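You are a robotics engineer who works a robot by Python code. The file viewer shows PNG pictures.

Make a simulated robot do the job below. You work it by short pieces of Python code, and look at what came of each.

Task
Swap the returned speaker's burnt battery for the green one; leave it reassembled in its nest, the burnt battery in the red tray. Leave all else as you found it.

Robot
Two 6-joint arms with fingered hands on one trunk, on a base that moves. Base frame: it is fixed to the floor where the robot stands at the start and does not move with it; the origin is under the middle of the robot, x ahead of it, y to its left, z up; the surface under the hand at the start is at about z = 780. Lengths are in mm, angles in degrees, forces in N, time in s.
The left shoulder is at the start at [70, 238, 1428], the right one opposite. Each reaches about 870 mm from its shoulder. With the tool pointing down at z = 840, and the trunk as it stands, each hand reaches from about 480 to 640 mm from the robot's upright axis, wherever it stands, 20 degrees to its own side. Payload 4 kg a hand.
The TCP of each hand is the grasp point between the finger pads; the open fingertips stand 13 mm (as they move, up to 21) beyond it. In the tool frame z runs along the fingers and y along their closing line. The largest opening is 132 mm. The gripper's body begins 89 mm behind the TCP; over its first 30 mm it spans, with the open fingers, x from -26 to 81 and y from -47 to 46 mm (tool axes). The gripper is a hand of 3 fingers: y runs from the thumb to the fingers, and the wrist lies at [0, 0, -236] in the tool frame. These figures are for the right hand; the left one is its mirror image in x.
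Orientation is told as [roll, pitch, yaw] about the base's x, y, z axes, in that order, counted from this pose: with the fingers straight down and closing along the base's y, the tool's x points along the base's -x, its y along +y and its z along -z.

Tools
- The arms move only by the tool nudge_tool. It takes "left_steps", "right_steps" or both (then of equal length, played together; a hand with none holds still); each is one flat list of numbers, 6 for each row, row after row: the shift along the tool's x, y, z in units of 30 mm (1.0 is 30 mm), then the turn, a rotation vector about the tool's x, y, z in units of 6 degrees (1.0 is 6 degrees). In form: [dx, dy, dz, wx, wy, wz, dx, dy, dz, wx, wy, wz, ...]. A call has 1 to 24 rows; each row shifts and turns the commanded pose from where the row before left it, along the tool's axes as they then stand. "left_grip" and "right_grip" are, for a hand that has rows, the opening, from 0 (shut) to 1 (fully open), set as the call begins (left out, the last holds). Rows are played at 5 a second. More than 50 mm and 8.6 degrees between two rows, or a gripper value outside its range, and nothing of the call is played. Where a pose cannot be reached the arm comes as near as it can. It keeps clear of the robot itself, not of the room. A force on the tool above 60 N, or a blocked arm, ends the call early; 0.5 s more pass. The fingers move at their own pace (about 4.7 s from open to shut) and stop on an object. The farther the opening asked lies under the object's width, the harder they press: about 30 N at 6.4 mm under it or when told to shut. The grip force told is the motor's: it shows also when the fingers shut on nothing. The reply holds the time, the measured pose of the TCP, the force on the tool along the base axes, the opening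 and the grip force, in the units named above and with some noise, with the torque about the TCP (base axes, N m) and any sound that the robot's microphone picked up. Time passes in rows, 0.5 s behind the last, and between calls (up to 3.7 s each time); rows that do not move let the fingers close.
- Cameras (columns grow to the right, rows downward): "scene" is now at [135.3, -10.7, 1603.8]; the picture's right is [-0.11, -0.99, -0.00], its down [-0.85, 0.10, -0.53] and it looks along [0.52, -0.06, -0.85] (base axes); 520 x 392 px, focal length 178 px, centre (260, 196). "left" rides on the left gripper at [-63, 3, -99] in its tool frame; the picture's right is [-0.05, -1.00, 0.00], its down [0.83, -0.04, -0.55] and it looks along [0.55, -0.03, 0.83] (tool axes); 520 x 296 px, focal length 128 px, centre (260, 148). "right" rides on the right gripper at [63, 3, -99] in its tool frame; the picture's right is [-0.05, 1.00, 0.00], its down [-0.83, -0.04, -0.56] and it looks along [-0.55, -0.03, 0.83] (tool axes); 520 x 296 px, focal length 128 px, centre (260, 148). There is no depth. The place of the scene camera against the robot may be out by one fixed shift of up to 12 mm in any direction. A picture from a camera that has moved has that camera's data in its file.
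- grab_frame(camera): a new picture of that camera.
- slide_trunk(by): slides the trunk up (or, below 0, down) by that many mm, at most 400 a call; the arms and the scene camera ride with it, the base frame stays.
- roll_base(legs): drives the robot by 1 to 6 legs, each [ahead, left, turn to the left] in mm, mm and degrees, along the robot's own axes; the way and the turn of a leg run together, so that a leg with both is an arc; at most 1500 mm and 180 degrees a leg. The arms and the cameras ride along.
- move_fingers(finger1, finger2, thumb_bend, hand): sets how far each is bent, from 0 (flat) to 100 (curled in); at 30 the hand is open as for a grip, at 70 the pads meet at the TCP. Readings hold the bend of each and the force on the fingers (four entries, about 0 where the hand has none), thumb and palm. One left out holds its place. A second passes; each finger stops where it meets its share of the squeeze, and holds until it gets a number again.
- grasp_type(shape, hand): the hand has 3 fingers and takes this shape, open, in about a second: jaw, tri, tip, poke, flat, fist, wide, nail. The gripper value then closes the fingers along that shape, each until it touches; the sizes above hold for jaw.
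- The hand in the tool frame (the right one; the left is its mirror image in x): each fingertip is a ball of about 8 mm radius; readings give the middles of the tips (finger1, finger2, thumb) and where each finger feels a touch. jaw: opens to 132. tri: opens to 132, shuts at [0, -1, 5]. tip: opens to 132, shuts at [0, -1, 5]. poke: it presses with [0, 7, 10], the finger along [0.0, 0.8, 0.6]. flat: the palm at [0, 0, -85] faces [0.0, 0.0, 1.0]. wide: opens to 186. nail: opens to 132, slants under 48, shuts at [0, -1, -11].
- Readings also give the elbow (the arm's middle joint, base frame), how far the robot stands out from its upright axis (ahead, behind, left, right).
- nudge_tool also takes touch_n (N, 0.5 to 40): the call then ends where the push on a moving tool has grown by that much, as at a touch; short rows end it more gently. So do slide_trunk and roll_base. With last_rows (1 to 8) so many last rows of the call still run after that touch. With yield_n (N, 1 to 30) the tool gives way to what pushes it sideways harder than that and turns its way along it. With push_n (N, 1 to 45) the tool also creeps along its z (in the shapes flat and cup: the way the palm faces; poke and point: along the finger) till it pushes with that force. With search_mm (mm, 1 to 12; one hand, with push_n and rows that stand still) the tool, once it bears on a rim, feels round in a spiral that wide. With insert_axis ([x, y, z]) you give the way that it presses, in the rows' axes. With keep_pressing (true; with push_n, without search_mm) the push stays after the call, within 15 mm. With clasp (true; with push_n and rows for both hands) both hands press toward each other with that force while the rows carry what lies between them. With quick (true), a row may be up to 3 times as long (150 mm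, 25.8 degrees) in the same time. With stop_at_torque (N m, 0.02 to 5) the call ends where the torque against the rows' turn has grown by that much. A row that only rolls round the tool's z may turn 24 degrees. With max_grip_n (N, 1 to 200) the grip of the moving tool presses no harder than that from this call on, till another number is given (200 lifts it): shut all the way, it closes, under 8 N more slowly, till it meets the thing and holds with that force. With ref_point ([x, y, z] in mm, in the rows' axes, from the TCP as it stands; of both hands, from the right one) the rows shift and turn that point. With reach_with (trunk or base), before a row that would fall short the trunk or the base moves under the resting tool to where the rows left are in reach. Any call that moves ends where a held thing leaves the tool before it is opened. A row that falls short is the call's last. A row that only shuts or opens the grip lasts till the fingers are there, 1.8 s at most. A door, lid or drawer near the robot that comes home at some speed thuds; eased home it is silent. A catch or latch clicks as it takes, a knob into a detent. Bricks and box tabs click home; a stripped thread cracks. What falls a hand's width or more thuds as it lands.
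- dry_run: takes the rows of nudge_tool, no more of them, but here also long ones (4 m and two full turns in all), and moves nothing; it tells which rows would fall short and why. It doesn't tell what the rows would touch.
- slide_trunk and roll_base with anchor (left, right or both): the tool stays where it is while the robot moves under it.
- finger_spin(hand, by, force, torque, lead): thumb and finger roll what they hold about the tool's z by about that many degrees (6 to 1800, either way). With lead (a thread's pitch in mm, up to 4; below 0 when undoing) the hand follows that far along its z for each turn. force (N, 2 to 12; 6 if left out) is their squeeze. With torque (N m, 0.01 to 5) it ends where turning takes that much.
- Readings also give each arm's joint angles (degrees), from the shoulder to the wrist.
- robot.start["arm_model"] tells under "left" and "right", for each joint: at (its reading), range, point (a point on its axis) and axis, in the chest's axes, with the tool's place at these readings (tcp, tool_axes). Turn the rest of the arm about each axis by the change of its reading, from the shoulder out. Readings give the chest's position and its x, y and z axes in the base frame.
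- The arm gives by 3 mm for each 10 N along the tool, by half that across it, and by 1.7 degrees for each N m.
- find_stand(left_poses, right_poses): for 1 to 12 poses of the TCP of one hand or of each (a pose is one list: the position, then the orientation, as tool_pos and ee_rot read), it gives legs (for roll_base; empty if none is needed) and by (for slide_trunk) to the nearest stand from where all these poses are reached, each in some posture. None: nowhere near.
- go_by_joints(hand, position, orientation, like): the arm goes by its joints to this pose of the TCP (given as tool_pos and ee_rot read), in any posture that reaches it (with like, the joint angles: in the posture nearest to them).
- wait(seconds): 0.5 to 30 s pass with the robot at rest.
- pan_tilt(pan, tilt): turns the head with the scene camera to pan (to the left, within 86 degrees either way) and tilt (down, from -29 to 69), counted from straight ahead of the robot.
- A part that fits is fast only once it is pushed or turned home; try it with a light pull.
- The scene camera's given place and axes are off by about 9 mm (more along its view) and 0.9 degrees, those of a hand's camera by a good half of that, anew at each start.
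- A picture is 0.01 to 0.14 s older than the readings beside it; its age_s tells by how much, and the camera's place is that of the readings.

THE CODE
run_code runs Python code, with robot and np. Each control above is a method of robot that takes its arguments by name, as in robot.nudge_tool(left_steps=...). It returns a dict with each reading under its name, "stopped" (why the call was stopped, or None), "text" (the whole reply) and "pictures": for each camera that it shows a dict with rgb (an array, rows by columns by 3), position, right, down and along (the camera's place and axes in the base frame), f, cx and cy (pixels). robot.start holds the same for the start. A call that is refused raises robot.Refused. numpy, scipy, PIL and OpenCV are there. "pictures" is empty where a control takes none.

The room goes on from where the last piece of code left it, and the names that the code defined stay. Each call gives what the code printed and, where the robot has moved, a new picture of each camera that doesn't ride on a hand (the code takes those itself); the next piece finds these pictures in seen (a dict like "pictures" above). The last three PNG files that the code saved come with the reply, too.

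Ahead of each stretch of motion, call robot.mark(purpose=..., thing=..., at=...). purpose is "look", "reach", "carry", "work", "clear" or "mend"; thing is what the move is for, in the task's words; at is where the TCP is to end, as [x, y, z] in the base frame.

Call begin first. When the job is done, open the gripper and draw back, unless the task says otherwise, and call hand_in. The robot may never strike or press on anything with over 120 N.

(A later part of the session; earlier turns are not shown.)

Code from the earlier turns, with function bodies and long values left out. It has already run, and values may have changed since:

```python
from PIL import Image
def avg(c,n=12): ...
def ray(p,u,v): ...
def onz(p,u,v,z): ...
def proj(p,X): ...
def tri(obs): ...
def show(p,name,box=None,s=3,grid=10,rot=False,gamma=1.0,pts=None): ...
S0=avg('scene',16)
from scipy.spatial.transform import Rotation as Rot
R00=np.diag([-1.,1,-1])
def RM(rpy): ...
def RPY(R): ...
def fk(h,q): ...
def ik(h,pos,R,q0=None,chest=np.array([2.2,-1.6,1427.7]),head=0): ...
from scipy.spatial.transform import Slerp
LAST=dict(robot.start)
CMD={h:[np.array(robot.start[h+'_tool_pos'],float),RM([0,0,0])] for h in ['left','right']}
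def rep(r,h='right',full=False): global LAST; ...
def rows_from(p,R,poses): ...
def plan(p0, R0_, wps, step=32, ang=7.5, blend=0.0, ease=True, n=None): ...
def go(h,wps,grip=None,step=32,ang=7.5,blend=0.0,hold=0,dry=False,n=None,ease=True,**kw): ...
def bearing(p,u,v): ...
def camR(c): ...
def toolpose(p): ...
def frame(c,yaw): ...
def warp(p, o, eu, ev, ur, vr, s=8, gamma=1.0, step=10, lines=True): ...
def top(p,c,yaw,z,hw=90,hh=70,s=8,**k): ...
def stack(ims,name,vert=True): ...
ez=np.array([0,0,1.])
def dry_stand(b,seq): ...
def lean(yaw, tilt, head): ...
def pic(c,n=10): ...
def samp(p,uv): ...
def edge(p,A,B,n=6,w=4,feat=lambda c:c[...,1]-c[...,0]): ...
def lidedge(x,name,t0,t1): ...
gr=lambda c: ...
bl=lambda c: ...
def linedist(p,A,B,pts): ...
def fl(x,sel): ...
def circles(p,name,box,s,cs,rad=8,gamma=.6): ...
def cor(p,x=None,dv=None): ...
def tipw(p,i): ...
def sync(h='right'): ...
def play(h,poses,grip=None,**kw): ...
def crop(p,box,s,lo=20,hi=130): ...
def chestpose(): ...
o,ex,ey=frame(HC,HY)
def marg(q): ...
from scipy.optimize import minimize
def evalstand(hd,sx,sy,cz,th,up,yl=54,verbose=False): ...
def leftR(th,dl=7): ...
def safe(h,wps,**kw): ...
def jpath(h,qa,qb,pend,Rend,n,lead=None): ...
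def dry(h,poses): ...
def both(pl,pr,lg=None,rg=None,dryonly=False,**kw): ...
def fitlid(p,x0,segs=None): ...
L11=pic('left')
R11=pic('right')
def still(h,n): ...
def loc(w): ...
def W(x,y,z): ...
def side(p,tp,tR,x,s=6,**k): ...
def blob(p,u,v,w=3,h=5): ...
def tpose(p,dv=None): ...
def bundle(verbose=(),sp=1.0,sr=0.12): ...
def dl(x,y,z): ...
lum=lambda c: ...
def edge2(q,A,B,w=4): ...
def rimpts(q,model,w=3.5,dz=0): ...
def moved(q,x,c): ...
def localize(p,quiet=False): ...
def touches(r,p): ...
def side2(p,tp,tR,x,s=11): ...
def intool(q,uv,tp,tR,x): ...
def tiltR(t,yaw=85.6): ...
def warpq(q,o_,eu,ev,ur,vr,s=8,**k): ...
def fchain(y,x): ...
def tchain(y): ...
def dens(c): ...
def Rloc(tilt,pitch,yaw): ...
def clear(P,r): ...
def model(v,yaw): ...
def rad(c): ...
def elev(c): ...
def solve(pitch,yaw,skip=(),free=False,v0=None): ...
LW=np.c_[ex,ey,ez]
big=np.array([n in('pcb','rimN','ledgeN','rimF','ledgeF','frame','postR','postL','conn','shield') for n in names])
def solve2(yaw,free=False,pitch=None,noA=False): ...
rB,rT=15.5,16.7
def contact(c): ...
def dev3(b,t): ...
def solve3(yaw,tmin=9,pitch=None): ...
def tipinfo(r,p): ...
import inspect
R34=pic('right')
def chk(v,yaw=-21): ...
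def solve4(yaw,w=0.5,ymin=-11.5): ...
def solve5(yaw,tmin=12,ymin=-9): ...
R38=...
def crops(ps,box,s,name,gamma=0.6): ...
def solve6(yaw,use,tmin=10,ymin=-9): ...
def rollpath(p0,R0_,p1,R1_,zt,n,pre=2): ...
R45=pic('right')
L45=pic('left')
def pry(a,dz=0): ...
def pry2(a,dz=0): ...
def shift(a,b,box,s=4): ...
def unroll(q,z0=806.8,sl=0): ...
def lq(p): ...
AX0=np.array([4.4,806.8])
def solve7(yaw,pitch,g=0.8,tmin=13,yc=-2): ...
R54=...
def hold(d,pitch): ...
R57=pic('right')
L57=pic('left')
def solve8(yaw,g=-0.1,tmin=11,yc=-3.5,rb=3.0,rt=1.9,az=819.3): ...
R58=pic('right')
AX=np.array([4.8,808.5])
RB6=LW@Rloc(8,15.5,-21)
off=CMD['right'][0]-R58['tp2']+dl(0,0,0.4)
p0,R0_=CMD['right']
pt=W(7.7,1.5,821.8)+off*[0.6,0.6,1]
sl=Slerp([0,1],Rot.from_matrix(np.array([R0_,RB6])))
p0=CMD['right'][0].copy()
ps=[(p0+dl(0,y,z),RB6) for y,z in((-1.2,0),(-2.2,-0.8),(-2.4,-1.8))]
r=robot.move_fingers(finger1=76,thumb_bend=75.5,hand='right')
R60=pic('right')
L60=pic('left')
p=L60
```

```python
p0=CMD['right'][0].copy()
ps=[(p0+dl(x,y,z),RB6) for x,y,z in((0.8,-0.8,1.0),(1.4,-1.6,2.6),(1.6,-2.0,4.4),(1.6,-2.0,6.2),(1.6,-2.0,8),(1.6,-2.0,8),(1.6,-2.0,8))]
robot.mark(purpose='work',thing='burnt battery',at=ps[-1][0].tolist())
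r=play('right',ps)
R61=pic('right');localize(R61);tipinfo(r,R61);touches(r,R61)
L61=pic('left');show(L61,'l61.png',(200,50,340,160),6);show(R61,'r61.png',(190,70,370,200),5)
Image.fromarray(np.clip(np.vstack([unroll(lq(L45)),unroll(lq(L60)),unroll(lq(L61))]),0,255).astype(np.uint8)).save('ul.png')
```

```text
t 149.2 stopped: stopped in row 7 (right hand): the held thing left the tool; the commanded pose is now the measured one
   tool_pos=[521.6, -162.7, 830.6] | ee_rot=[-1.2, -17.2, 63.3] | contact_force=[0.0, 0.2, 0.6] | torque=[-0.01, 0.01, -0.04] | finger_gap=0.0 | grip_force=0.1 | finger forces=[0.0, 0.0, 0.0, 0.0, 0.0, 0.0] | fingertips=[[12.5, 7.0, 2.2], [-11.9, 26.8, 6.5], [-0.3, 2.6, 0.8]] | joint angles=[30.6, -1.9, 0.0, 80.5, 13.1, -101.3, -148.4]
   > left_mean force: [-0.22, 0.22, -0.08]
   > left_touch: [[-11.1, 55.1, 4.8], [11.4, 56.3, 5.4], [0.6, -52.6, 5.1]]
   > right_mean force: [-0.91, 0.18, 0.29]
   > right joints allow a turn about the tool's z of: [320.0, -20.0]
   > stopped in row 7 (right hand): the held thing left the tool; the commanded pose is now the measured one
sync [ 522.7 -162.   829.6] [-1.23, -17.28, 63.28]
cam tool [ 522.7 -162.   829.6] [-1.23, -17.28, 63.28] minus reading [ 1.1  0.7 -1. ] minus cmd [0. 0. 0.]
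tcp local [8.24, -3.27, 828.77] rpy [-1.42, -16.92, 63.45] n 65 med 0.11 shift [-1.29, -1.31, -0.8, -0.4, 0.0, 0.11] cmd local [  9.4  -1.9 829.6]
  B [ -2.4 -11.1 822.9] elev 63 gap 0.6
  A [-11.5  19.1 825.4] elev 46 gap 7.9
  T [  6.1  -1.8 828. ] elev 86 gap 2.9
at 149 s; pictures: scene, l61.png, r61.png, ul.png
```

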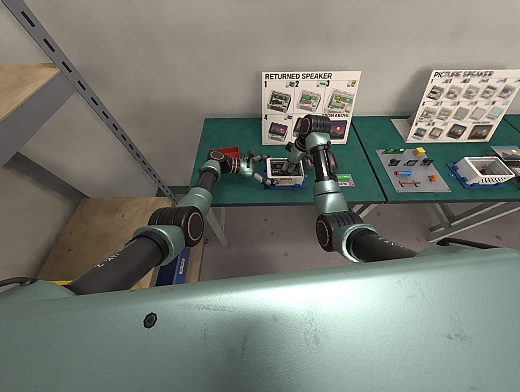

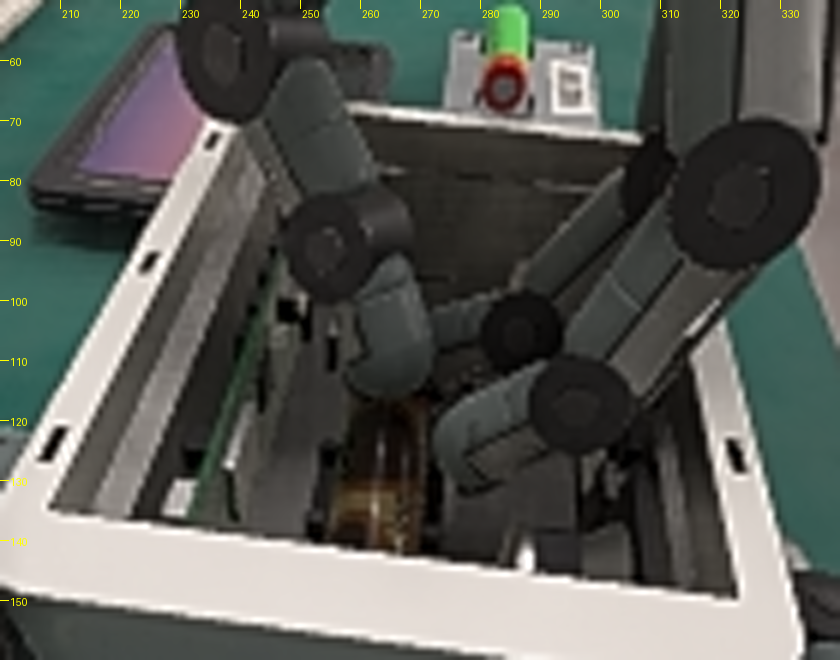

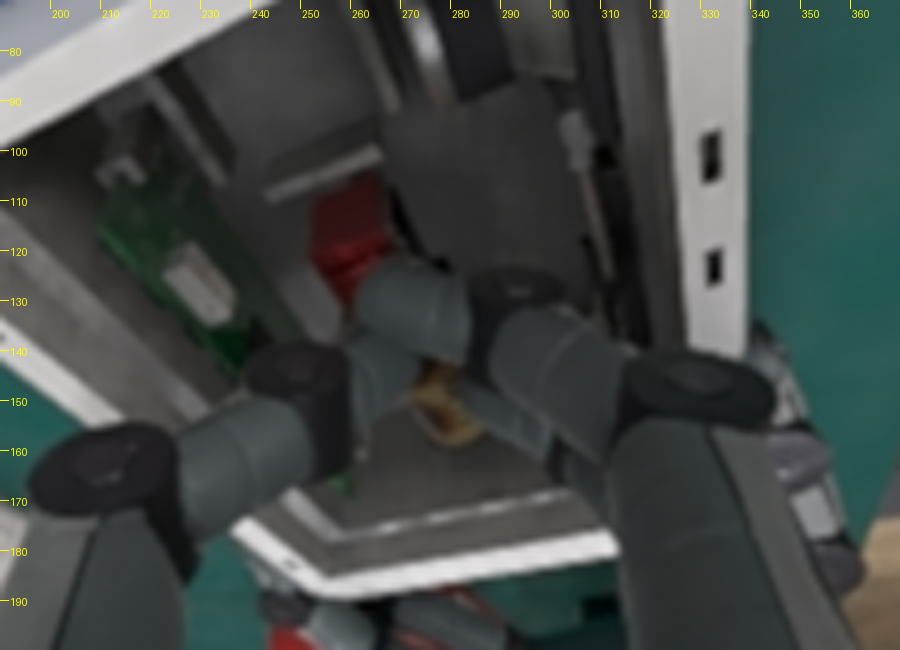

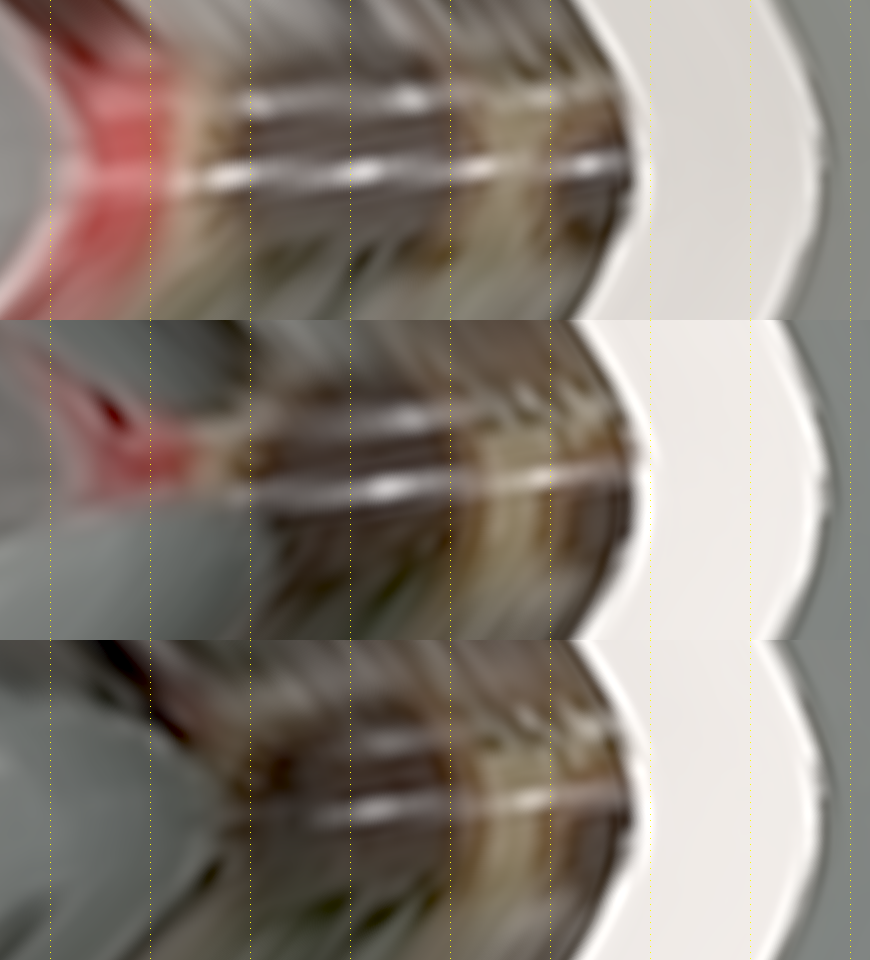

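```python
def solve9(yaw,use,tmin=10,g=0.3,yc=-4,quiet=False):
    def parts(v):
        B,A_,T_=model(v,yaw);return (B,A_,T_) if use=='B' else (A_,B,T_)
    def cons(v):
        F,O_,T_=parts(v);return np.r_[clear(dens(F),7.0+3.2*big),clear(dens(T_),8.0+1.9*big),v[5]-9,v[6]-9,v[7]-tmin]
    def eq(v):
        F,O_,T_=parts(v);return np.r_[rad(F[0])-rB-g,rad(T_[0])-rT-g,v[4],(F[0][1]+T_[0][1])/2-yc]
    def obj(v):
        F,O_,T_=parts(v);return .5*(elev(F[0])+elev(T_[0]))
    best=None
    for t0 in (8,16):
        s=minimize(obj,[AX[0]+1,-4,AX[1]+12,t0,0,15,15,14],constraints=[dict(type='ineq',fun=cons),dict(type='eq',fun=eq)],method='SLSQP',options=dict(maxiter=150))
        if s.success and(best is None or s.fun<best.fun): best=s
    s=best or s;v=s.x;F,O_,T_=parts(v);print('  yaw',yaw,use,s.success,np.round(v,1).tolist(),'F,T',np.round([F[0],T_[0]],1).tolist(),'elev %.0f %.0f mean %.1f'%(elev(F[0]),elev(T_[0]),s.fun));return v
for c in ((5.4,811.3),(6.5,814),(8,816.5),(10.5,819),(4.4,816.5),(0,816.5)):
    AX=np.array(c);print(c);solve9(-21,'B');solve9(-5,'B');solve9(-180,'A');solve9(-201,'B')
AX=AX0.copy()
```

```text
(5.4, 811.3)
  yaw -21 B True [9.8, 0.1, 822.9, 10.3, -0.0, 18.2, 15.0, 10.0] F,T [[-10.2, -4.5, 813.9], [19.8, -3.5, 820.3]] elev 9 32 mean 20.7
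  yaw -5 B True [9.0, 1.6, 823.3, 9.9, -0.0, 19.3, 15.0, 10.0] F,T [[-10.1, -8.7, 814.5], [19.5, 0.7, 820.7]] elev 12 34 mean 22.8
  yaw -180 A True [-0.5, 2.0, 825.1, 9.9, -0.0, 15.0, 16.2, 10.0] F,T [[16.3, -10.0, 822.7], [-9.7, 2.0, 819.2]] elev 46 28 mean 37.0
  yaw -201 B True [-1.6, -8.9, 824.5, 10.8, -0.0, 14.0, 15.0, 10.0] F,T [[16.5, -2.7, 822.6], [-10.0, -5.3, 818.6]] elev 45 25 mean 35.4
(6.5, 814)
  yaw -21 B True [10.8, 0.0, 825.2, 12.7, 0.0, 18.7, 15.0, 10.0] F,T [[-9.2, -4.5, 815.3], [20.9, -3.5, 823.1]] elev 5 32 mean 18.4
  yaw -5 B True [10.0, 1.5, 825.5, 12.2, -0.0, 19.9, 15.0, 10.0] F,T [[-9.2, -8.7, 815.9], [20.7, 0.7, 823.4]] elev 7 33 mean 20.1
  yaw -180 A True [7.6, 2.0, 828.1, 14.6, 0.0, 15.0, 9.0, 19.0] F,T [[17.6, -10.0, 825.2], [-9.7, 2.0, 819.1]] elev 45 17 mean 31.3
  yaw -201 B True [4.3, -11.0, 826.9, 14.6, -0.0, 9.0, 15.0, 16.8] F,T [[17.9, -3.0, 824.9], [-9.8, -5.0, 818.7]] elev 44 16 mean 30.0
(8, 816.5)
  yaw -21 B True [11.7, 0.0, 827.9, 15.5, 0.0, 18.7, 15.0, 10.0] F,T [[-7.8, -4.5, 817.0], [21.9, -3.5, 826.3]] elev 2 35 mean 18.5
  yaw -5 B True [11.0, 1.5, 828.0, 15.1, -0.0, 19.9, 15.0, 10.0] F,T [[-7.8, -8.7, 817.5], [21.8, 0.7, 826.4]] elev 3 36 mean 19.7
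  yaw -180 A True [9.4, 2.0, 829.7, 16.8, 0.0, 15.0, 9.0, 20.2] F,T [[19.6, -10.0, 827.3], [-8.7, 2.0, 819.7]] elev 43 11 mean 26.9
  yaw -201 B True [6.1, -11.2, 828.4, 16.9, -0.0, 9.0, 15.0, 18.0] F,T [[19.8, -3.2, 827.1], [-8.7, -4.8, 819.4]] elev 42 10 mean 25.9
(10.5, 819)
  yaw -21 B True [12.5, 0.2, 831.6, 19.7, -0.0, 17.7, 15.0, 10.0] F,T [[-5.3, -4.6, 819.6], [22.8, -3.4, 830.7]] elev 2 44 mean 23.0
  yaw -5 B True [12.0, 1.6, 831.5, 19.1, 0.0, 19.1, 15.0, 10.0] F,T [[-5.3, -8.7, 819.9], [22.8, 0.7, 830.7]] elev 3 44 mean 23.6
  yaw -180 A True [11.5, 2.0, 832.0, 20.2, -0.0, 15.0, 9.0, 20.6] F,T [[21.7, -10.0, 830.1], [-6.4, 2.0, 820.8]] elev 45 6 mean 25.4
  yaw -201 B True [8.1, -11.3, 830.6, 20.2, -0.0, 9.0, 15.0, 18.2] F,T [[21.8, -3.3, 830.0], [-6.4, -4.7, 820.7]] elev 44 6 mean 24.9
(4.4, 816.5)
  yaw -21 B True [10.4, -0.2, 824.6, 10.9, -0.0, 20.2, 15.0, 10.0] F,T [[-11.3, -4.2, 815.1], [20.4, -3.8, 822.2]] elev -5 20 mean 7.2
  yaw -5 B True [9.7, 1.5, 825.1, 10.3, -0.0, 21.4, 15.0, 10.0] F,T [[-11.4, -8.6, 815.9], [20.2, 0.6, 822.7]] elev -2 21 mean 9.5
  yaw -180 A True [7.5, 2.0, 828.4, 13.5, -0.0, 15.0, 9.0, 21.5] F,T [[17.5, -10.0, 825.4], [-12.4, 2.0, 819.2]] elev 34 9 mean 21.6
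  yaw -201 B True [-3.8, -8.1, 825.7, 10.0, -0.0, 18.4, 15.0, 10.0] F,T [[18.2, -3.5, 824.2], [-12.3, -4.5, 819.8]] elev 29 11 mean 20.1
(0, 816.5)
  yaw -21 B True [7.4, -0.2, 820.2, 4.3, 0.0, 20.3, 15.0, 10.0] F,T [[-15.4, -4.2, 813.1], [17.0, -3.8, 816.6]] elev -12 0 mean -6.0
  yaw -5 B True [6.7, 1.5, 821.6, 3.9, 0.0, 21.9, 15.0, 10.0] F,T [[-15.7, -8.6, 814.7], [16.9, 0.6, 817.9]] elev -6 5 mean -0.8
  yaw -180 A True [-6.9, 2.0, 825.1, 3.9, -0.0, 15.0, 21.7, 10.0] F,T [[15.1, -10.0, 821.3], [-16.6, 2.0, 820.1]] elev 18 12 mean 14.9
  yaw -201 B True [-7.8, -7.9, 824.4, 4.7, 0.0, 19.6, 15.0, 10.0] F,T [[15.1, -3.7, 821.0], [-16.8, -4.3, 819.4]] elev 17 10 mean 13.1
at 149 s; pictures: none, as the robot has not moved
```

```python
for n in ('L10','L11','L12','L13','L14'):
    p=globals()[n];R_=globals()['R'+n[1:]];print(n,loc(p['position']),loc(R_['tp']),np.round(RPY(R_['tR']),1),R_['tips'][2])
def chainpts(R_,ty,fy): return [R_['tp']+R_['tR']@c for c in list(tchain(ty))+list(fchain(fy,12))]
for yaw,pi_ in ((0,0),(-4,0),(-8,0),(-2,10),(-5,10),(-8,10)):
    q,e=ik('right',W(-53,-4,805),LW@Rloc(5,pi_,yaw),LAST['right_joint angles'],np.array(LAST['chest position']));q2,e2=ik('right',W(-53,-4,862),LW@Rloc(5,pi_,yaw),LAST['right_joint angles'],np.array(LAST['chest position']))
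    print(yaw,pi_,q,round(e,1),round(marg(q),1),q2,round(e2,1),round(marg(q2),1))
```

```text
L10 [-13.6 183.6 943.4] [ -1.6   0.3 871.6] [ -0.1  -0.1 -94.7] [ -0.1 -72.7   4. ]
L11 [ -7.6 121.5 919.2] [  0.5  -3.4 851.9] [  0.8  -0.1 -94.6] [ -0.1 -72.7   4. ]
L12 [ -7.7 121.4 918.9] [  0.6  -3.3 852.1] [  0.7  -0.1 -94.6] [  0.1 -62.3   5.2]
L13 [ -6.  122.3 919.8] [  0.3  -1.7 855.3] [  0.6  -0.  -94.6] [ -0.5 -60.    4.2]
L14 [ -7.  120.8 917.4] [  0.8  -2.5 863.3] [  0.8  -0.1 -94.7] [ -0.5 -60.    4.2]
0 0 [  23.3  -12.3    0.    86.7  -11.9 -105.9 -172. ] 14.6 -1.3 [  27.3  -12.5    0.    91.6  -11.5 -114.9 -172. ] 19.7 -0.3
-4 0 [  22.3  -12.8    0.    88.5  -13.1 -106.  -171.1] 0.0 -2.1 [  26.1  -13.8    0.    93.6  -14.4 -114.8 -172. ] 2.1 -2.0
-8 0 [  22.3  -12.8    0.    88.5  -13.1 -106.  -167.1] 0.0 -2.1 [  25.9  -13.9    0.    93.8  -14.7 -114.7 -168.5] 0.0 -2.2
-2 10 [  21.4   -6.4    0.    90.3    3.6 -105.7 -169.7] 0.0 4.0 [  25.    -7.     0.    95.7    3.3 -114.8 -168.7] 0.0 4.6
-5 10 [  21.4   -6.4    0.    90.3    3.6 -105.7 -166.7] 0.0 4.0 [  25.1   -7.     0.    95.7    3.3 -114.8 -165.7] 0.0 4.6
-8 10 [  21.4   -6.4    0.    90.3    3.6 -105.7 -163.7] 0.0 4.0 [  25.1   -7.     0.    95.7    3.3 -114.8 -162.7] 0.0 4.6
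at 149 s; pictures: none, as the robot has not moved
```

```python
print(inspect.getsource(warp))
def side(Lp,Rp,name,ur=(-105,-45),vr=(-70,25),x=0):
    q=cor(Lp);tp=Rp.get('tp2',Rp['tp']);R=Rp['tR']
    im=warpq(q,tp+R[:,0]*x,R[:,1],R[:,2],ur,vr,9);return im
a=side(L11,R11,'');b=side(L45,R45,'',(-75,-15))
print(type(a))
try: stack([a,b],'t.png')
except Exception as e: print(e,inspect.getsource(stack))
```

```text
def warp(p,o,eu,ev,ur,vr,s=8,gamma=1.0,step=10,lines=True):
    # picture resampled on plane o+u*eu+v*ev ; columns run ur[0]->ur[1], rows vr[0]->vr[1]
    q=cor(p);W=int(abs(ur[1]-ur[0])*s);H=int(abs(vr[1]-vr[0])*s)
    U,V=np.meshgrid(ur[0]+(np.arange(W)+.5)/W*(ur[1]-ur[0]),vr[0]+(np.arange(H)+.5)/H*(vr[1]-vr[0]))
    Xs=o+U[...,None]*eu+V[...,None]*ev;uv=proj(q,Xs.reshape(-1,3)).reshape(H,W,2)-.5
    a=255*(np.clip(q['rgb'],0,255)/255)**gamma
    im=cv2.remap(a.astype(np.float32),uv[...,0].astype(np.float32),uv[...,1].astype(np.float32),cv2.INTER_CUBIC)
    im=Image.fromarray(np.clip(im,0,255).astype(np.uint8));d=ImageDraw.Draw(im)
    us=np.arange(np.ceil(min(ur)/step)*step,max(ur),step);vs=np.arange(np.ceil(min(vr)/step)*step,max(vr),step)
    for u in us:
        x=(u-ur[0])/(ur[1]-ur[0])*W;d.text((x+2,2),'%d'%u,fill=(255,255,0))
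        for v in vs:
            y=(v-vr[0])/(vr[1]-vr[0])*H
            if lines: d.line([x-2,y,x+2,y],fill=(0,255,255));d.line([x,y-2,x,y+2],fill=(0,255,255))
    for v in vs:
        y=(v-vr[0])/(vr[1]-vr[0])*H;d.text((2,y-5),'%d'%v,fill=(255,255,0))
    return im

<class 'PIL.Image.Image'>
at 149 s; pictures: t.png
```

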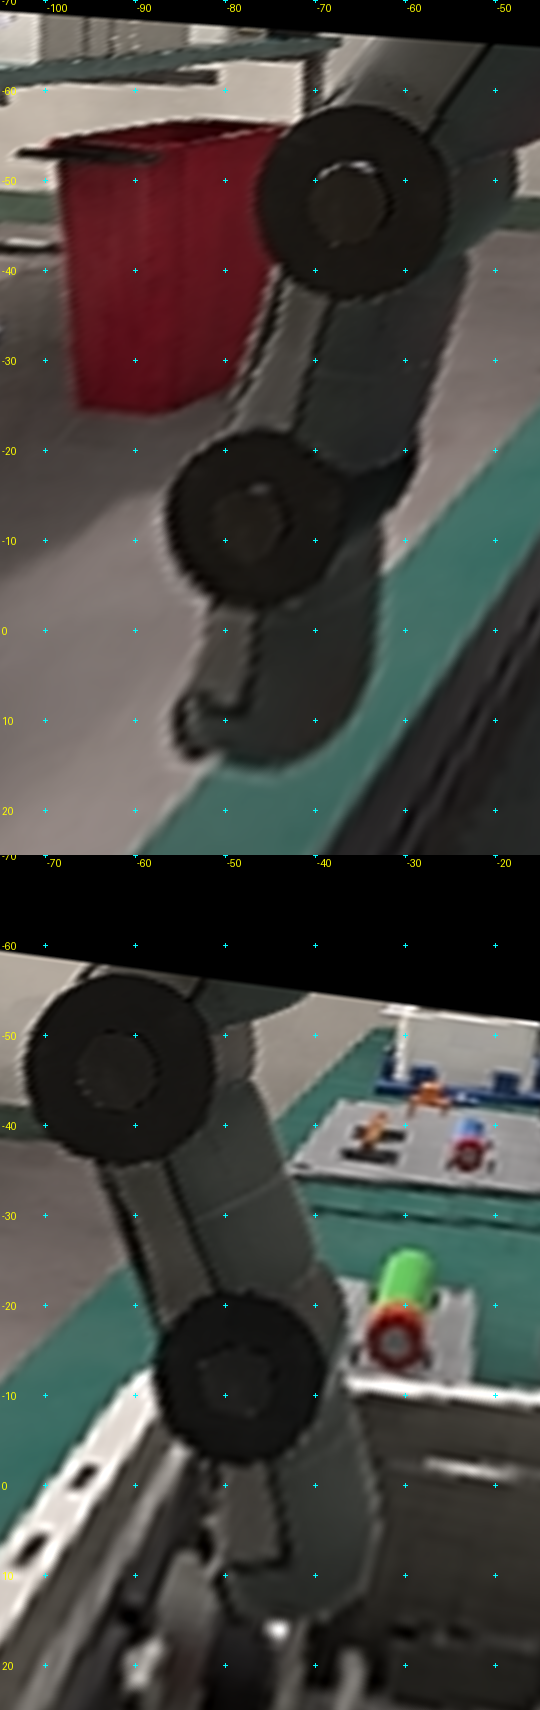

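```python
CMD['right']=[R61['tp2'].copy(),RB6.copy()]
RF0=LW@Rloc(6.5,10,-3);p0,R0_=CMD['right']
sl=Slerp([0,1],Rot.from_matrix(np.array([R0_,RF0])))
pts=[(7.5,-3.3,835,.03),(5,-3.3,847,.2),(-4,-3,857,.48),(-20,-3,862,.76),(-37,-3,862.5,.94),(-45.5,-3,862,1)]
ps=[(W(*a[:3]),sl(a[3]).as_matrix()) for a in pts]
if dry('right',ps):
    robot.mark(purpose='mend',thing='burnt battery',at=W(-45,-3,808).tolist())
    r=play('right',ps,max_grip_n=28)
    r=robot.move_fingers(finger1=63,finger2=63,thumb_bend=35.5,hand='right');rep(r)
    R62=pic('right');localize(R62);tipinfo(r,R62)
    L62=pic('left');show(L62,'l62.png',(190,10,390,170),5);show(R62,'r62.png',(110,20,410,296),3)
```

```text
6 rows; max 17.0 mm 5.5 deg; every row is in reach
right fingertips at the last pose, as now bent (base frame): [[460.0, -169.0, 858.0], [444.0, -142.0, 857.0], [466.0, -158.0, 862.0]]
t 150.9 stopped: None
   tool_pos=[468.9, -157.4, 864.8] | ee_rot=[-5.4, -10.4, 82.3] | contact_force=[0.0, 0.6, 0.5] | torque=[0.01, 0.0, -0.03] | finger_gap=0.0 | grip_force=0.1 | finger forces=[0.0, 0.1, 0.0, 0.1, 0.0, 0.1] | fingertips=[[12.5, 7.0, 2.2], [-11.8, 28.1, 5.7], [-0.3, 2.6, 0.8]] | joint angles=[25.5, -7.2, 0.0, 96.1, 2.9, -114.3, -167.6]
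   > left_touch: [[-11.0, 54.6, 4.7], [12.2, 56.3, 5.1], [0.0, -54.1, 5.2]]
   > right joints allow a turn about the tool's z of: [340.0, 0.0]
t 152.0 stopped: None
   tool_pos=[469.1, -157.8, 864.5] | ee_rot=[-5.4, -10.4, 82.2] | contact_force=[-0.2, -0.3, -0.5] | torque=[0.02, 0.04, -0.01] | finger_gap=71.0 | grip_force=0.1 | finger forces=[0.1, 0.0, 0.1, 0.0, 0.1, 0.1] | fingertips=[[12.3, 19.9, 4.9], [-11.7, 20.8, 5.4], [1.1, -66.3, 4.9]] | joint angles=[25.6, -7.1, 0.0, 96.0, 3.0, -114.3, -167.5]
   > left_mean force: [-0.09, 0.01, -0.1]
   > left_touch: [[-11.2, 55.4, 4.5], [11.8, 55.7, 5.5], [0.5, -52.5, 4.6]]
   > right_mean force: [0.15, 0.02, 0.03]
cam tool [ 469.8 -158.   864.8] [-5.56, -10.38, 82.16] minus reading [ 0.7 -0.2  0.3] minus cmd [1.9 0.7 2.8]
tcp local [-45.74, -3.26, 864.55] rpy [-5.7, -10.18, 82.52] n 88 med 0.18 shift [-2.17, -0.91, -0.27, -0.21, -0.11, 0.34] cmd local [-45.5  -3.  862. ]
  B [-65.6 -13.2 855.6] elev 35 gap 69.8
  A [-65.3  10.5 859.3] elev 37 gap 71.7
  T [ 20.6  -7.9 866. ] elev 75 gap 44.7
at 152 s; pictures: scene, l62.png, r62.png
```

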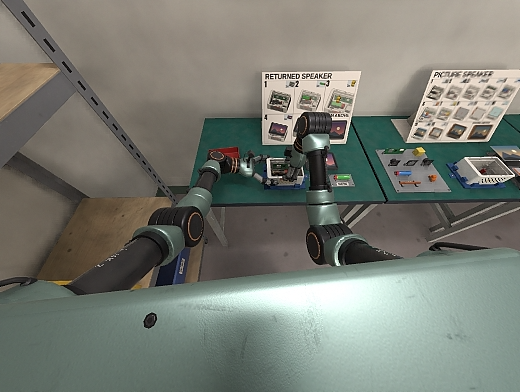

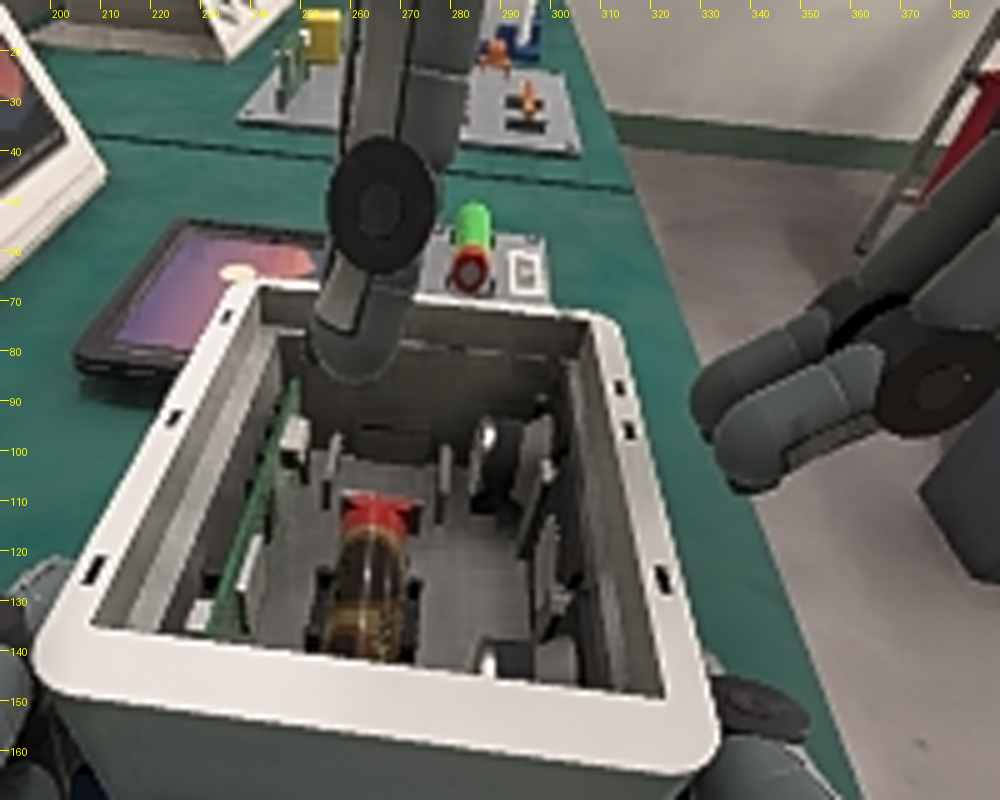

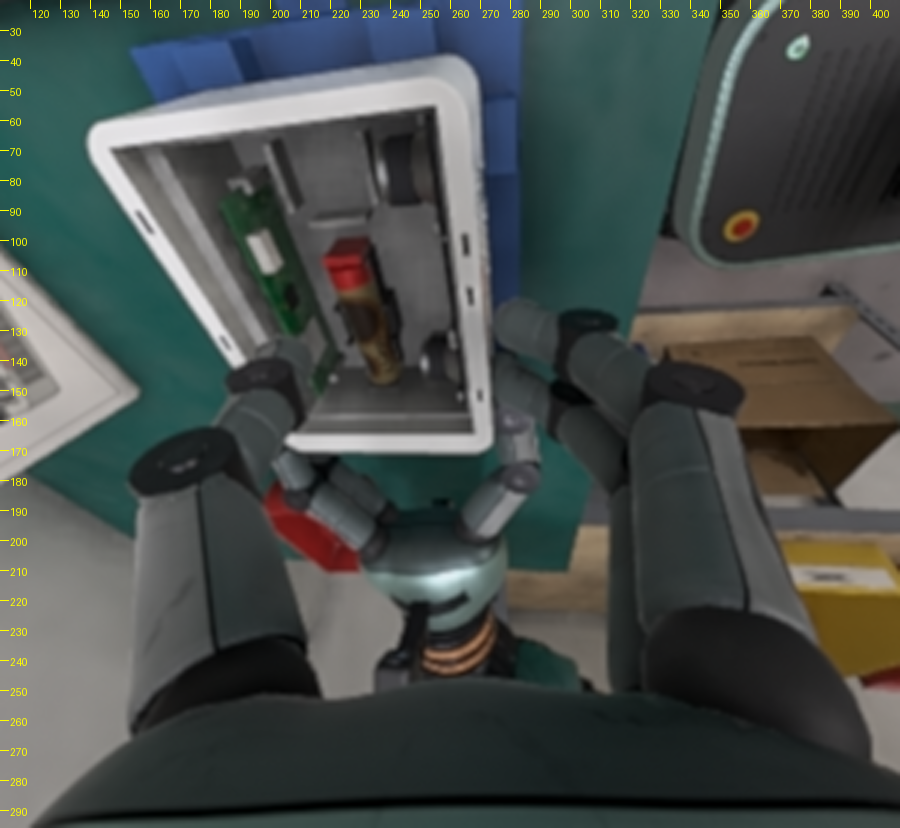

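```python
a=warpq(lq(L62),W(0,-7.5,0),ex,ez,(45,-5),(905,845),12)
stack([a],'t.png')
show(R62,'a.png',(255,60,295,150),10,gamma=.8)
cands=[(n,loc(globals()[n]['position'])) for n in globals() if n[0] in 'RLS' and n[1:].isdigit() and isinstance(globals()[n],dict)]
print([(n,c.tolist()) for n,c in cands if c[0]<-60])
u,v=proj(cor(R00),W(-54,0,815)) if isinstance(R00,dict) else (0,0);print(u,v)
S62=pic('scene');u,v=proj(cor(S0),W(-54,0,815));show(S0,'b.png',(int(u)-25,int(v)-20,int(u)+25,int(v)+12),18)
```

```text
[('S0', [-389.11251592786857, 117.21083545596058, 1603.7999999999995]), ('R0', [-196.36512341738444, -183.00524119618902, 1075.0]), ('S1', [-388.2142047514066, 118.48873882877224, 1603.7000000000005]), ('S2', [-368.99516544466957, 165.42133441143844, 1603.8999999999999]), ('S5', [-367.89886431916966, 165.5114667709315, 1554.4000000000003]), ('S6', [-367.6995368418062, 165.5278544726575, 1554.4000000000005]), ('S10', [-469.7883060983, 112.38415125492571, 1408.6000000000001]), ('S13', [-469.0401592940236, 113.04768449392057, 1408.5999999999995]), ('S15', [-470.21288013394195, 111.44620835247446, 1408.7999999999995]), ('S16', [-470.1132163952601, 111.45440220333747, 1408.7000000000003]), ('S22', [-471.234099073349, 111.66326105988983, 1408.8999999999999]), ('R62', [-60.563765962651345, -81.0349939990199, 950.1000000000001])]
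0 0
at 152 s; pictures: t.png, a.png, b.png
```

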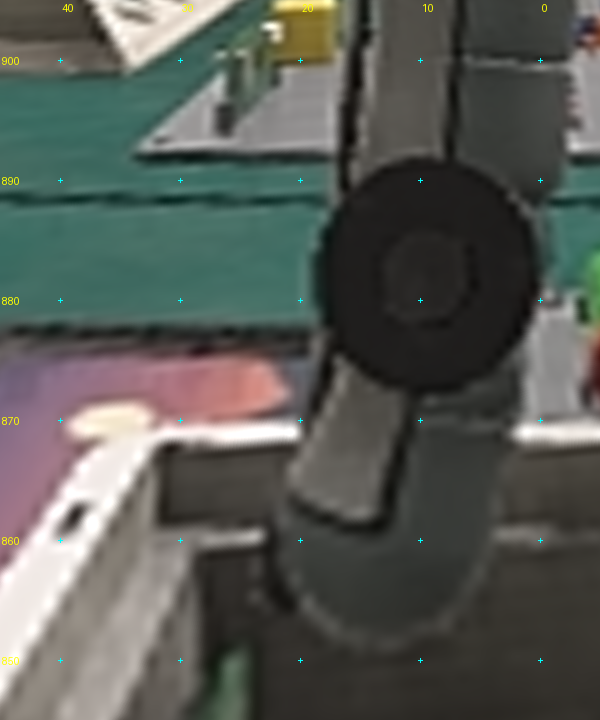

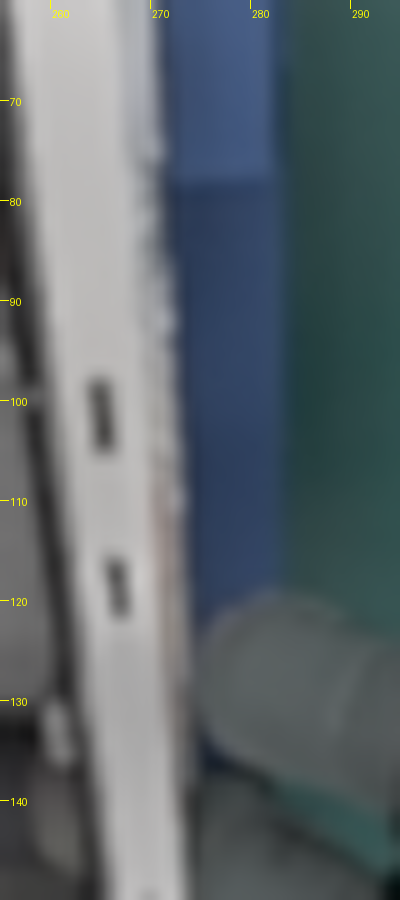

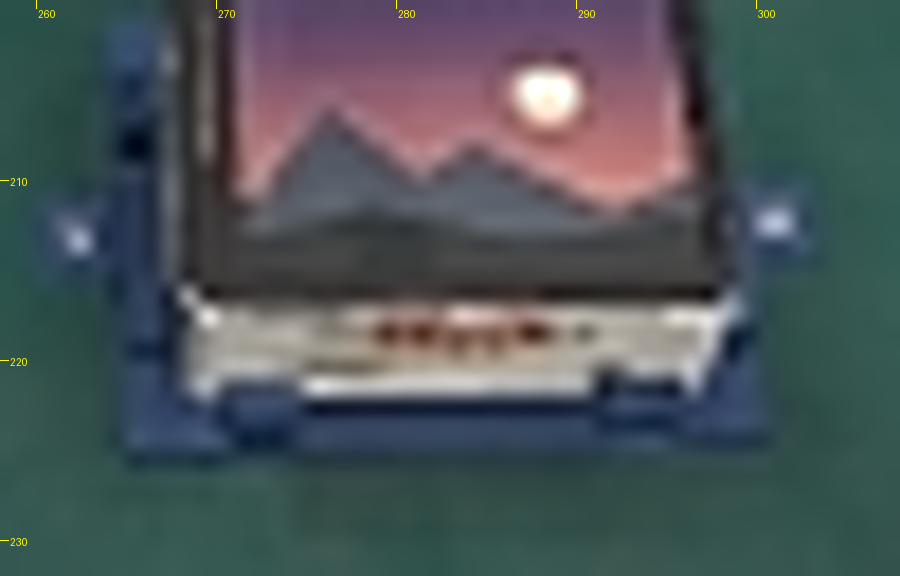

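```python
R62=pic('right');localize(R62);L62=pic('left')
a=warpq(lq(L62),W(0,-7.5,0),ex,ez,(45,-5),(905,845),12)
stack([a],'t.png');show(R62,'r62.png',(170,70,320,170),6)
```

```text
cam tool [ 469.8 -158.   864.8] [-5.56, -10.38, 82.16] minus reading [ 0.7 -0.2  0.3] minus cmd [1.9 0.7 2.8]
tcp local [-45.75, -3.27, 864.56] rpy [-5.69, -10.17, 82.52] n 88 med 0.18 shift [-2.18, -0.91, -0.25, -0.22, -0.11, 0.33] cmd local [-45.5  -3.  862. ]
at 152 s; pictures: t.png, r62.png
```

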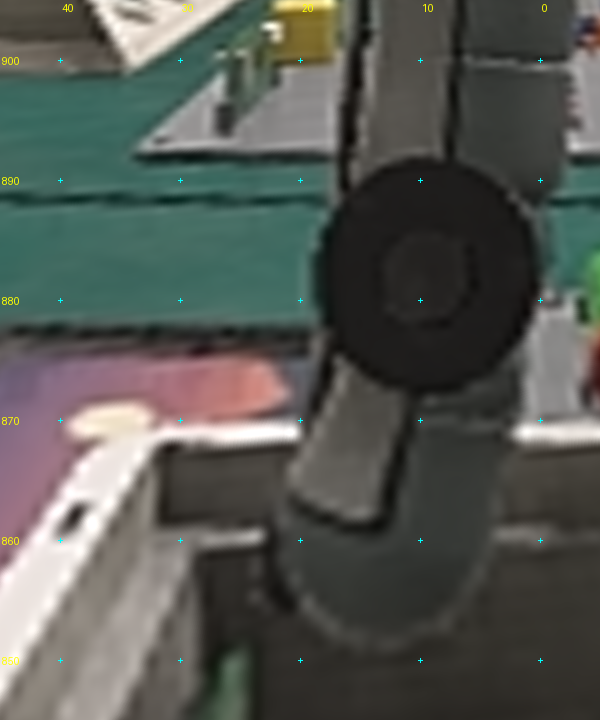

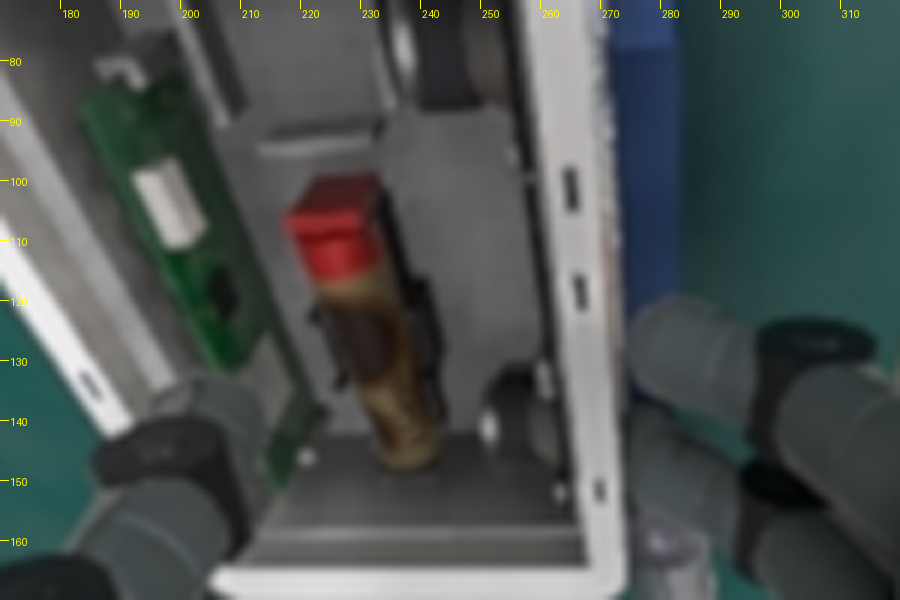

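```python
CMD['right']=[R62['tp2'].copy(),RF0]
RF=LW@Rloc(2.2,10,-3);sl=Slerp([0,1],Rot.from_matrix(np.array([RF0,RF])))
ps=[(W(-46.5,-2.5,z),sl(s).as_matrix()) for z,s in((858,.1),(848,.45),(839,.8),(834,1))]
if dry('right',ps):
    r=play('right',ps,touch_n=3)
    R63=pic('right');localize(R63);tipinfo(r,R63);touches(r,R63);L63=pic('left')
    stack([warpq(lq(L63),W(0,-5.5,0),ex,ez,(45,-10),(865,795),12,gamma=.7)],'t.png');show(R63,'r62.png',(170,70,320,170),6)
```

```text
4 rows; max 10.0 mm 1.5 deg; every row is in reach
right fingertips at the last pose, as now bent (base frame): [[446.0, -166.0, 825.0], [449.0, -142.0, 829.0], [533.0, -166.0, 829.0]]
t 153.7 stopped: None
   tool_pos=[467.8, -156.4, 832.2] | ee_rot=[-1.3, -10.4, 81.9] | contact_force=[0.8, 0.0, 0.5] | torque=[0.02, 0.01, 0.0] | finger_gap=75.4 | grip_force=0.0 | finger forces=[0.0, 0.0, 0.1, 0.0, 0.1, 0.0] | fingertips=[[12.3, 19.9, 4.9], [-11.7, 20.8, 5.4], [0.6, -70.6, 4.0]] | joint angles=[25.8, -6.2, 0.0, 89.5, 4.7, -112.0, -167.2]
   > left_touch: [[-11.3, 54.8, 5.5], [11.9, 56.8, 4.6], [0.3, -52.7, 4.8]]
   > right joints allow a turn about the tool's z of: [340.0, 0.0]
cam tool [ 468.8 -156.   833.5] [-1.53, -10.34, 82.01] minus reading [1.  0.4 1.3] minus cmd [ 1.8  2.  -0.5]
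tcp local [-46.77, -2.54, 832.13] rpy [-1.58, -10.35, 82.12] n 90 med 0.17 shift [-2.09, -2.06, -1.4, 0.0, -0.05, 0.1] cmd local [-46.5  -2.5 834. ]
  B [-67.1 -12.5 824.6] elev 14 gap 58.2
  A [-66.7  11.2 828.4] elev 17 gap 58.8
  T [ 23.8  -6.7 830. ] elev 50 gap 13.5
at 154 s; pictures: scene, t.png, r62.png
```

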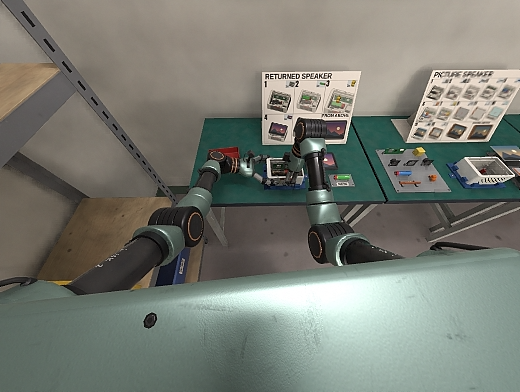

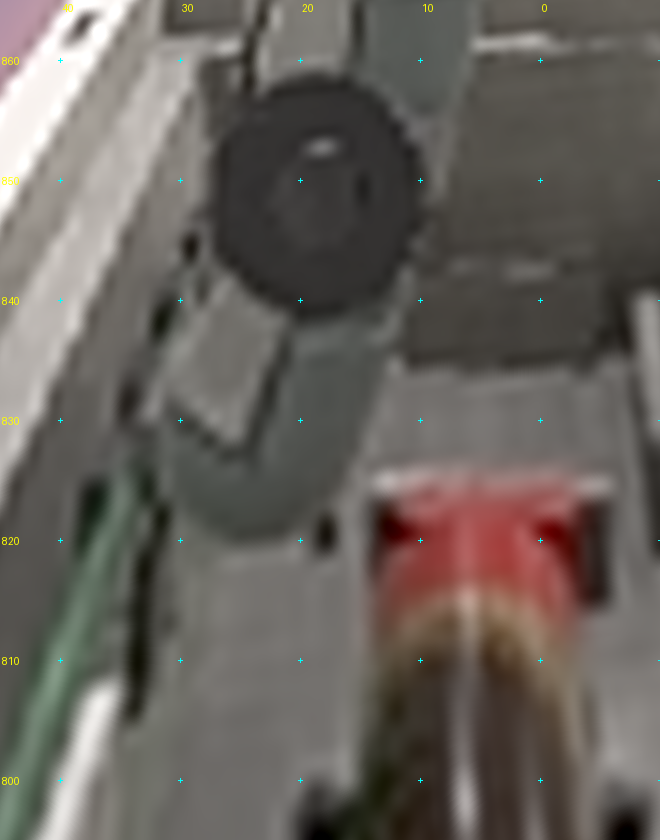

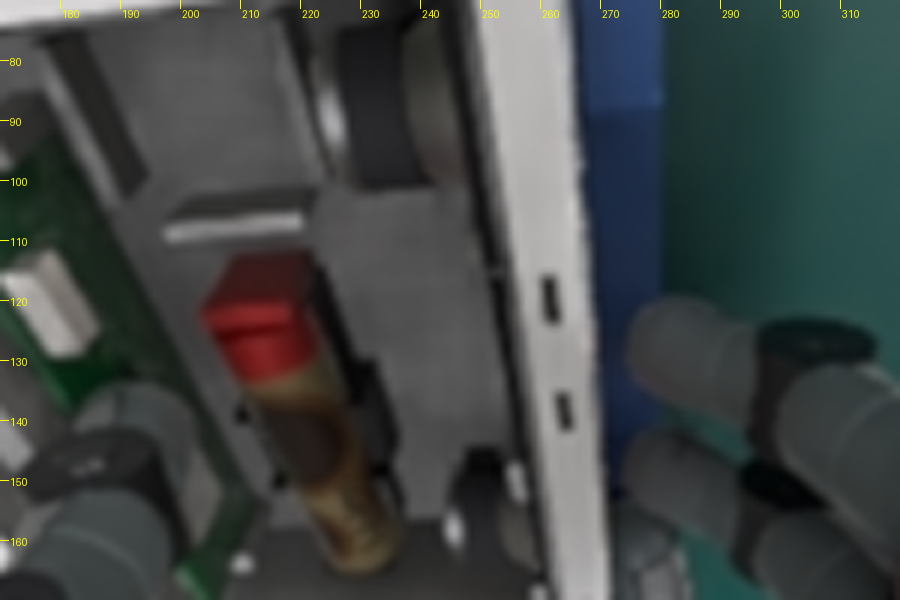

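```python
CMD['right']=[R63['tp2'].copy(),RF]
ps=[(W(x,-3.2,832.5),RF) for x in (-46.5,-46,-44.5,-42,-39,-36,-33,-30,-27.5,-25.8)]
if dry('right',ps):
    r=play('right',ps,grip=0.565,touch_n=4)
    R64=pic('right');localize(R64);tipinfo(r,R64);touches(r,R64);L64=pic('left')
    stack([warpq(lq(L64),W(0,-5.5,0),ex,ez,(45,-10),(865,795),12,gamma=.7)],'t.png');show(R64,'r62.png',(170,70,320,170),6)
```

```text
10 rows; max 3.0 mm 0.0 deg; every row is in reach
right fingertips at the last pose, as now bent (base frame): [[467.0, -168.0, 825.0], [470.0, -144.0, 830.0], [558.0, -169.0, 830.0]]
t 156.4 stopped: None
   tool_pos=[488.6, -159.2, 832.1] | ee_rot=[-1.3, -10.4, 81.9] | contact_force=[0.3, -0.1, 0.3] | torque=[0.02, 0.06, 0.01] | finger_gap=75.7 | grip_force=0.1 | finger forces=[0.0, 0.1, 0.0, 0.0, 0.0, 0.0] | fingertips=[[12.4, 45.7, 4.9], [-12.2, 45.2, 5.3], [-0.7, -46.9, 4.2]] | joint angles=[29.6, -5.4, 0.0, 83.7, 5.5, -109.9, -167.1]
   > left_touch: [[-10.7, 55.4, 4.9], [11.8, 56.1, 5.4], [-0.6, -52.3, 5.6]]
   > right joints allow a turn about the tool's z of: [340.0, 0.0]
cam tool [ 489.4 -158.3  833. ] [-1.4, -10.39, 81.94] minus reading [0.8 0.9 0.9] minus cmd [1.9 2.1 0.5]
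tcp local [-25.87, -2.65, 831.99] rpy [-1.8, -10.43, 82.23] n 79 med 0.10 shift [-1.95, -1.58, -1.01, -0.02, -0.4, 0.22] cmd local [-25.8  -3.2 832.5]
  B [-71.9 -11.2 823.5] elev 12 gap 62.6
  A [-70.1  13.  827.6] elev 16 gap 61.8
  T [ 21.1  -4.  829.4] elev 54 gap 11.4
at 156 s; pictures: scene, t.png, r62.png
```

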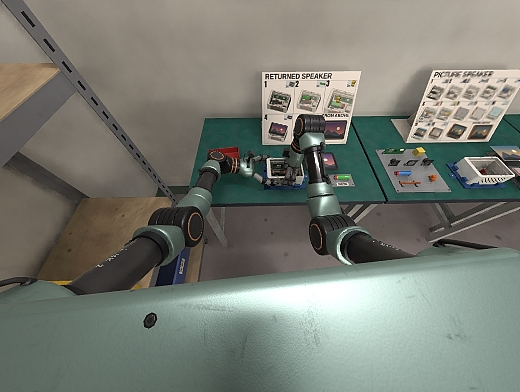

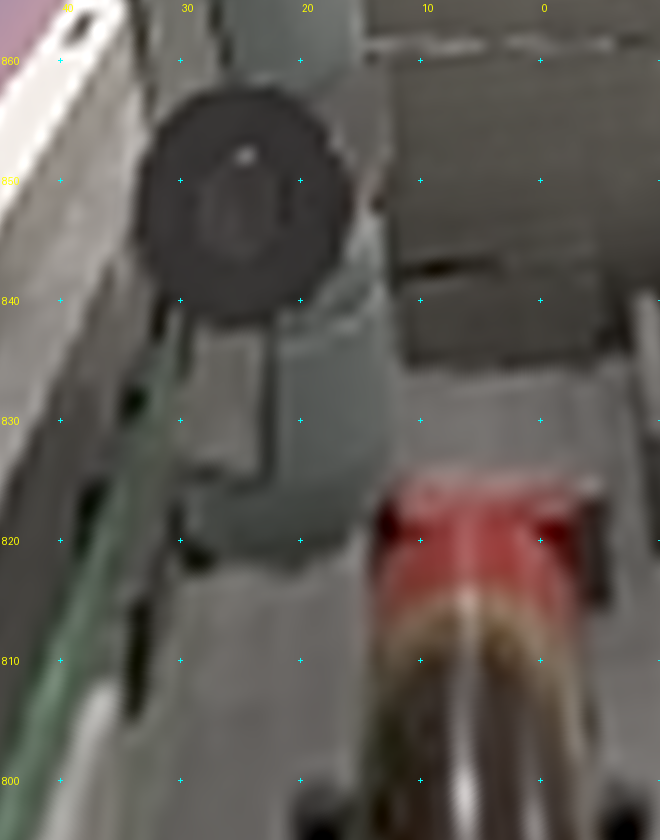

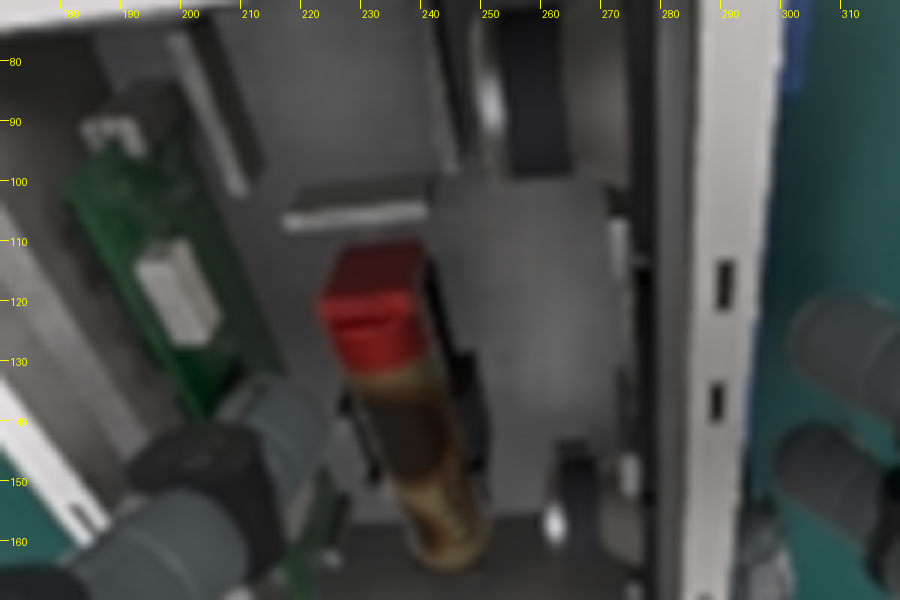

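```python
p0=CMD['right'][0].copy()
ps=[(p0+dl(0.6,-1.2,-z),RF) for z in (5,11,16,19.5,22,24)]
if dry('right',ps):
    robot.mark(purpose='reach',thing='burnt battery',at=ps[-1][0].tolist())
    r=play('right',ps,touch_n=6)
    R65=pic('right');localize(R65);tipinfo(r,R65);touches(r,R65);L65=pic('left')
    show(L65,'l.png',(200,50,340,160),6);show(R65,'r62.png',(170,70,320,170),6)
```

```text
6 rows; max 6.0 mm 0.0 deg; every row is in reach
right fingertips at the last pose, as now bent (base frame): [[443.0, -166.0, 801.0], [446.0, -142.0, 805.0], [535.0, -167.0, 806.0]]
t 158.2 stopped: stopped in row 6 (right hand): the force on the tool changed by as much as was asked; the commanded pose now lies on the row's line, as far along as the tool got
   tool_pos=[488.0, -161.5, 815.4] | ee_rot=[-1.6, -10.2, 82.0] | contact_force=[-1.7, 0.7, 2.7] | torque=[-0.03, -0.09, -0.03] | finger_gap=75.6 | grip_force=0.0 | finger forces=[0.0, 0.0, 0.0, 0.0, 5.9, 0.0] | fingertips=[[12.4, 45.7, 4.9], [-12.2, 45.2, 5.3], [-0.7, -46.9, 4.2]] | joint angles=[28.4, -5.0, 0.0, 82.2, 5.7, -107.0, -167.6]
   > left_touch: [[-10.9, 55.5, 5.1], [12.5, 56.7, 5.0], [0.5, -52.7, 5.6]]
   > right_touch: [-, -, [0.4, -47.8, 1.5]]
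   > right joints allow a turn about the tool's z of: [340.0, 0.0]
   > stopped in row 6 (right hand): the force on the tool changed by as much as was asked; the commanded pose now lies on the row's line, as far along as the tool got
sync [ 488.6 -159.5  816.8] [-1.8, -10.39, 82.0]
cam tool [ 488.6 -159.5  816.8] [-1.8, -10.39, 82.0] minus reading [0.6 2.  1.4] minus cmd [ 0. -0.  0.]
tcp local [-25.58, -4.11, 815.09] rpy [-1.83, -10.46, 82.26] n 73 med 0.11 shift [-0.98, -1.87, -1.73, 0.06, -0.04, 0.26] cmd local [-24.8  -2.2 816.8]
  B [-71.6 -12.7 806.6] elev -0 gap 60.5
  A [-69.8  11.5 810.7] elev 3 gap 58.8
  T [ 21.4  -5.4 812.6] elev 19 gap 1.3
  touch local [ 22.2  -7.  815. ]
at 158 s; pictures: scene, l.png, r62.png
```

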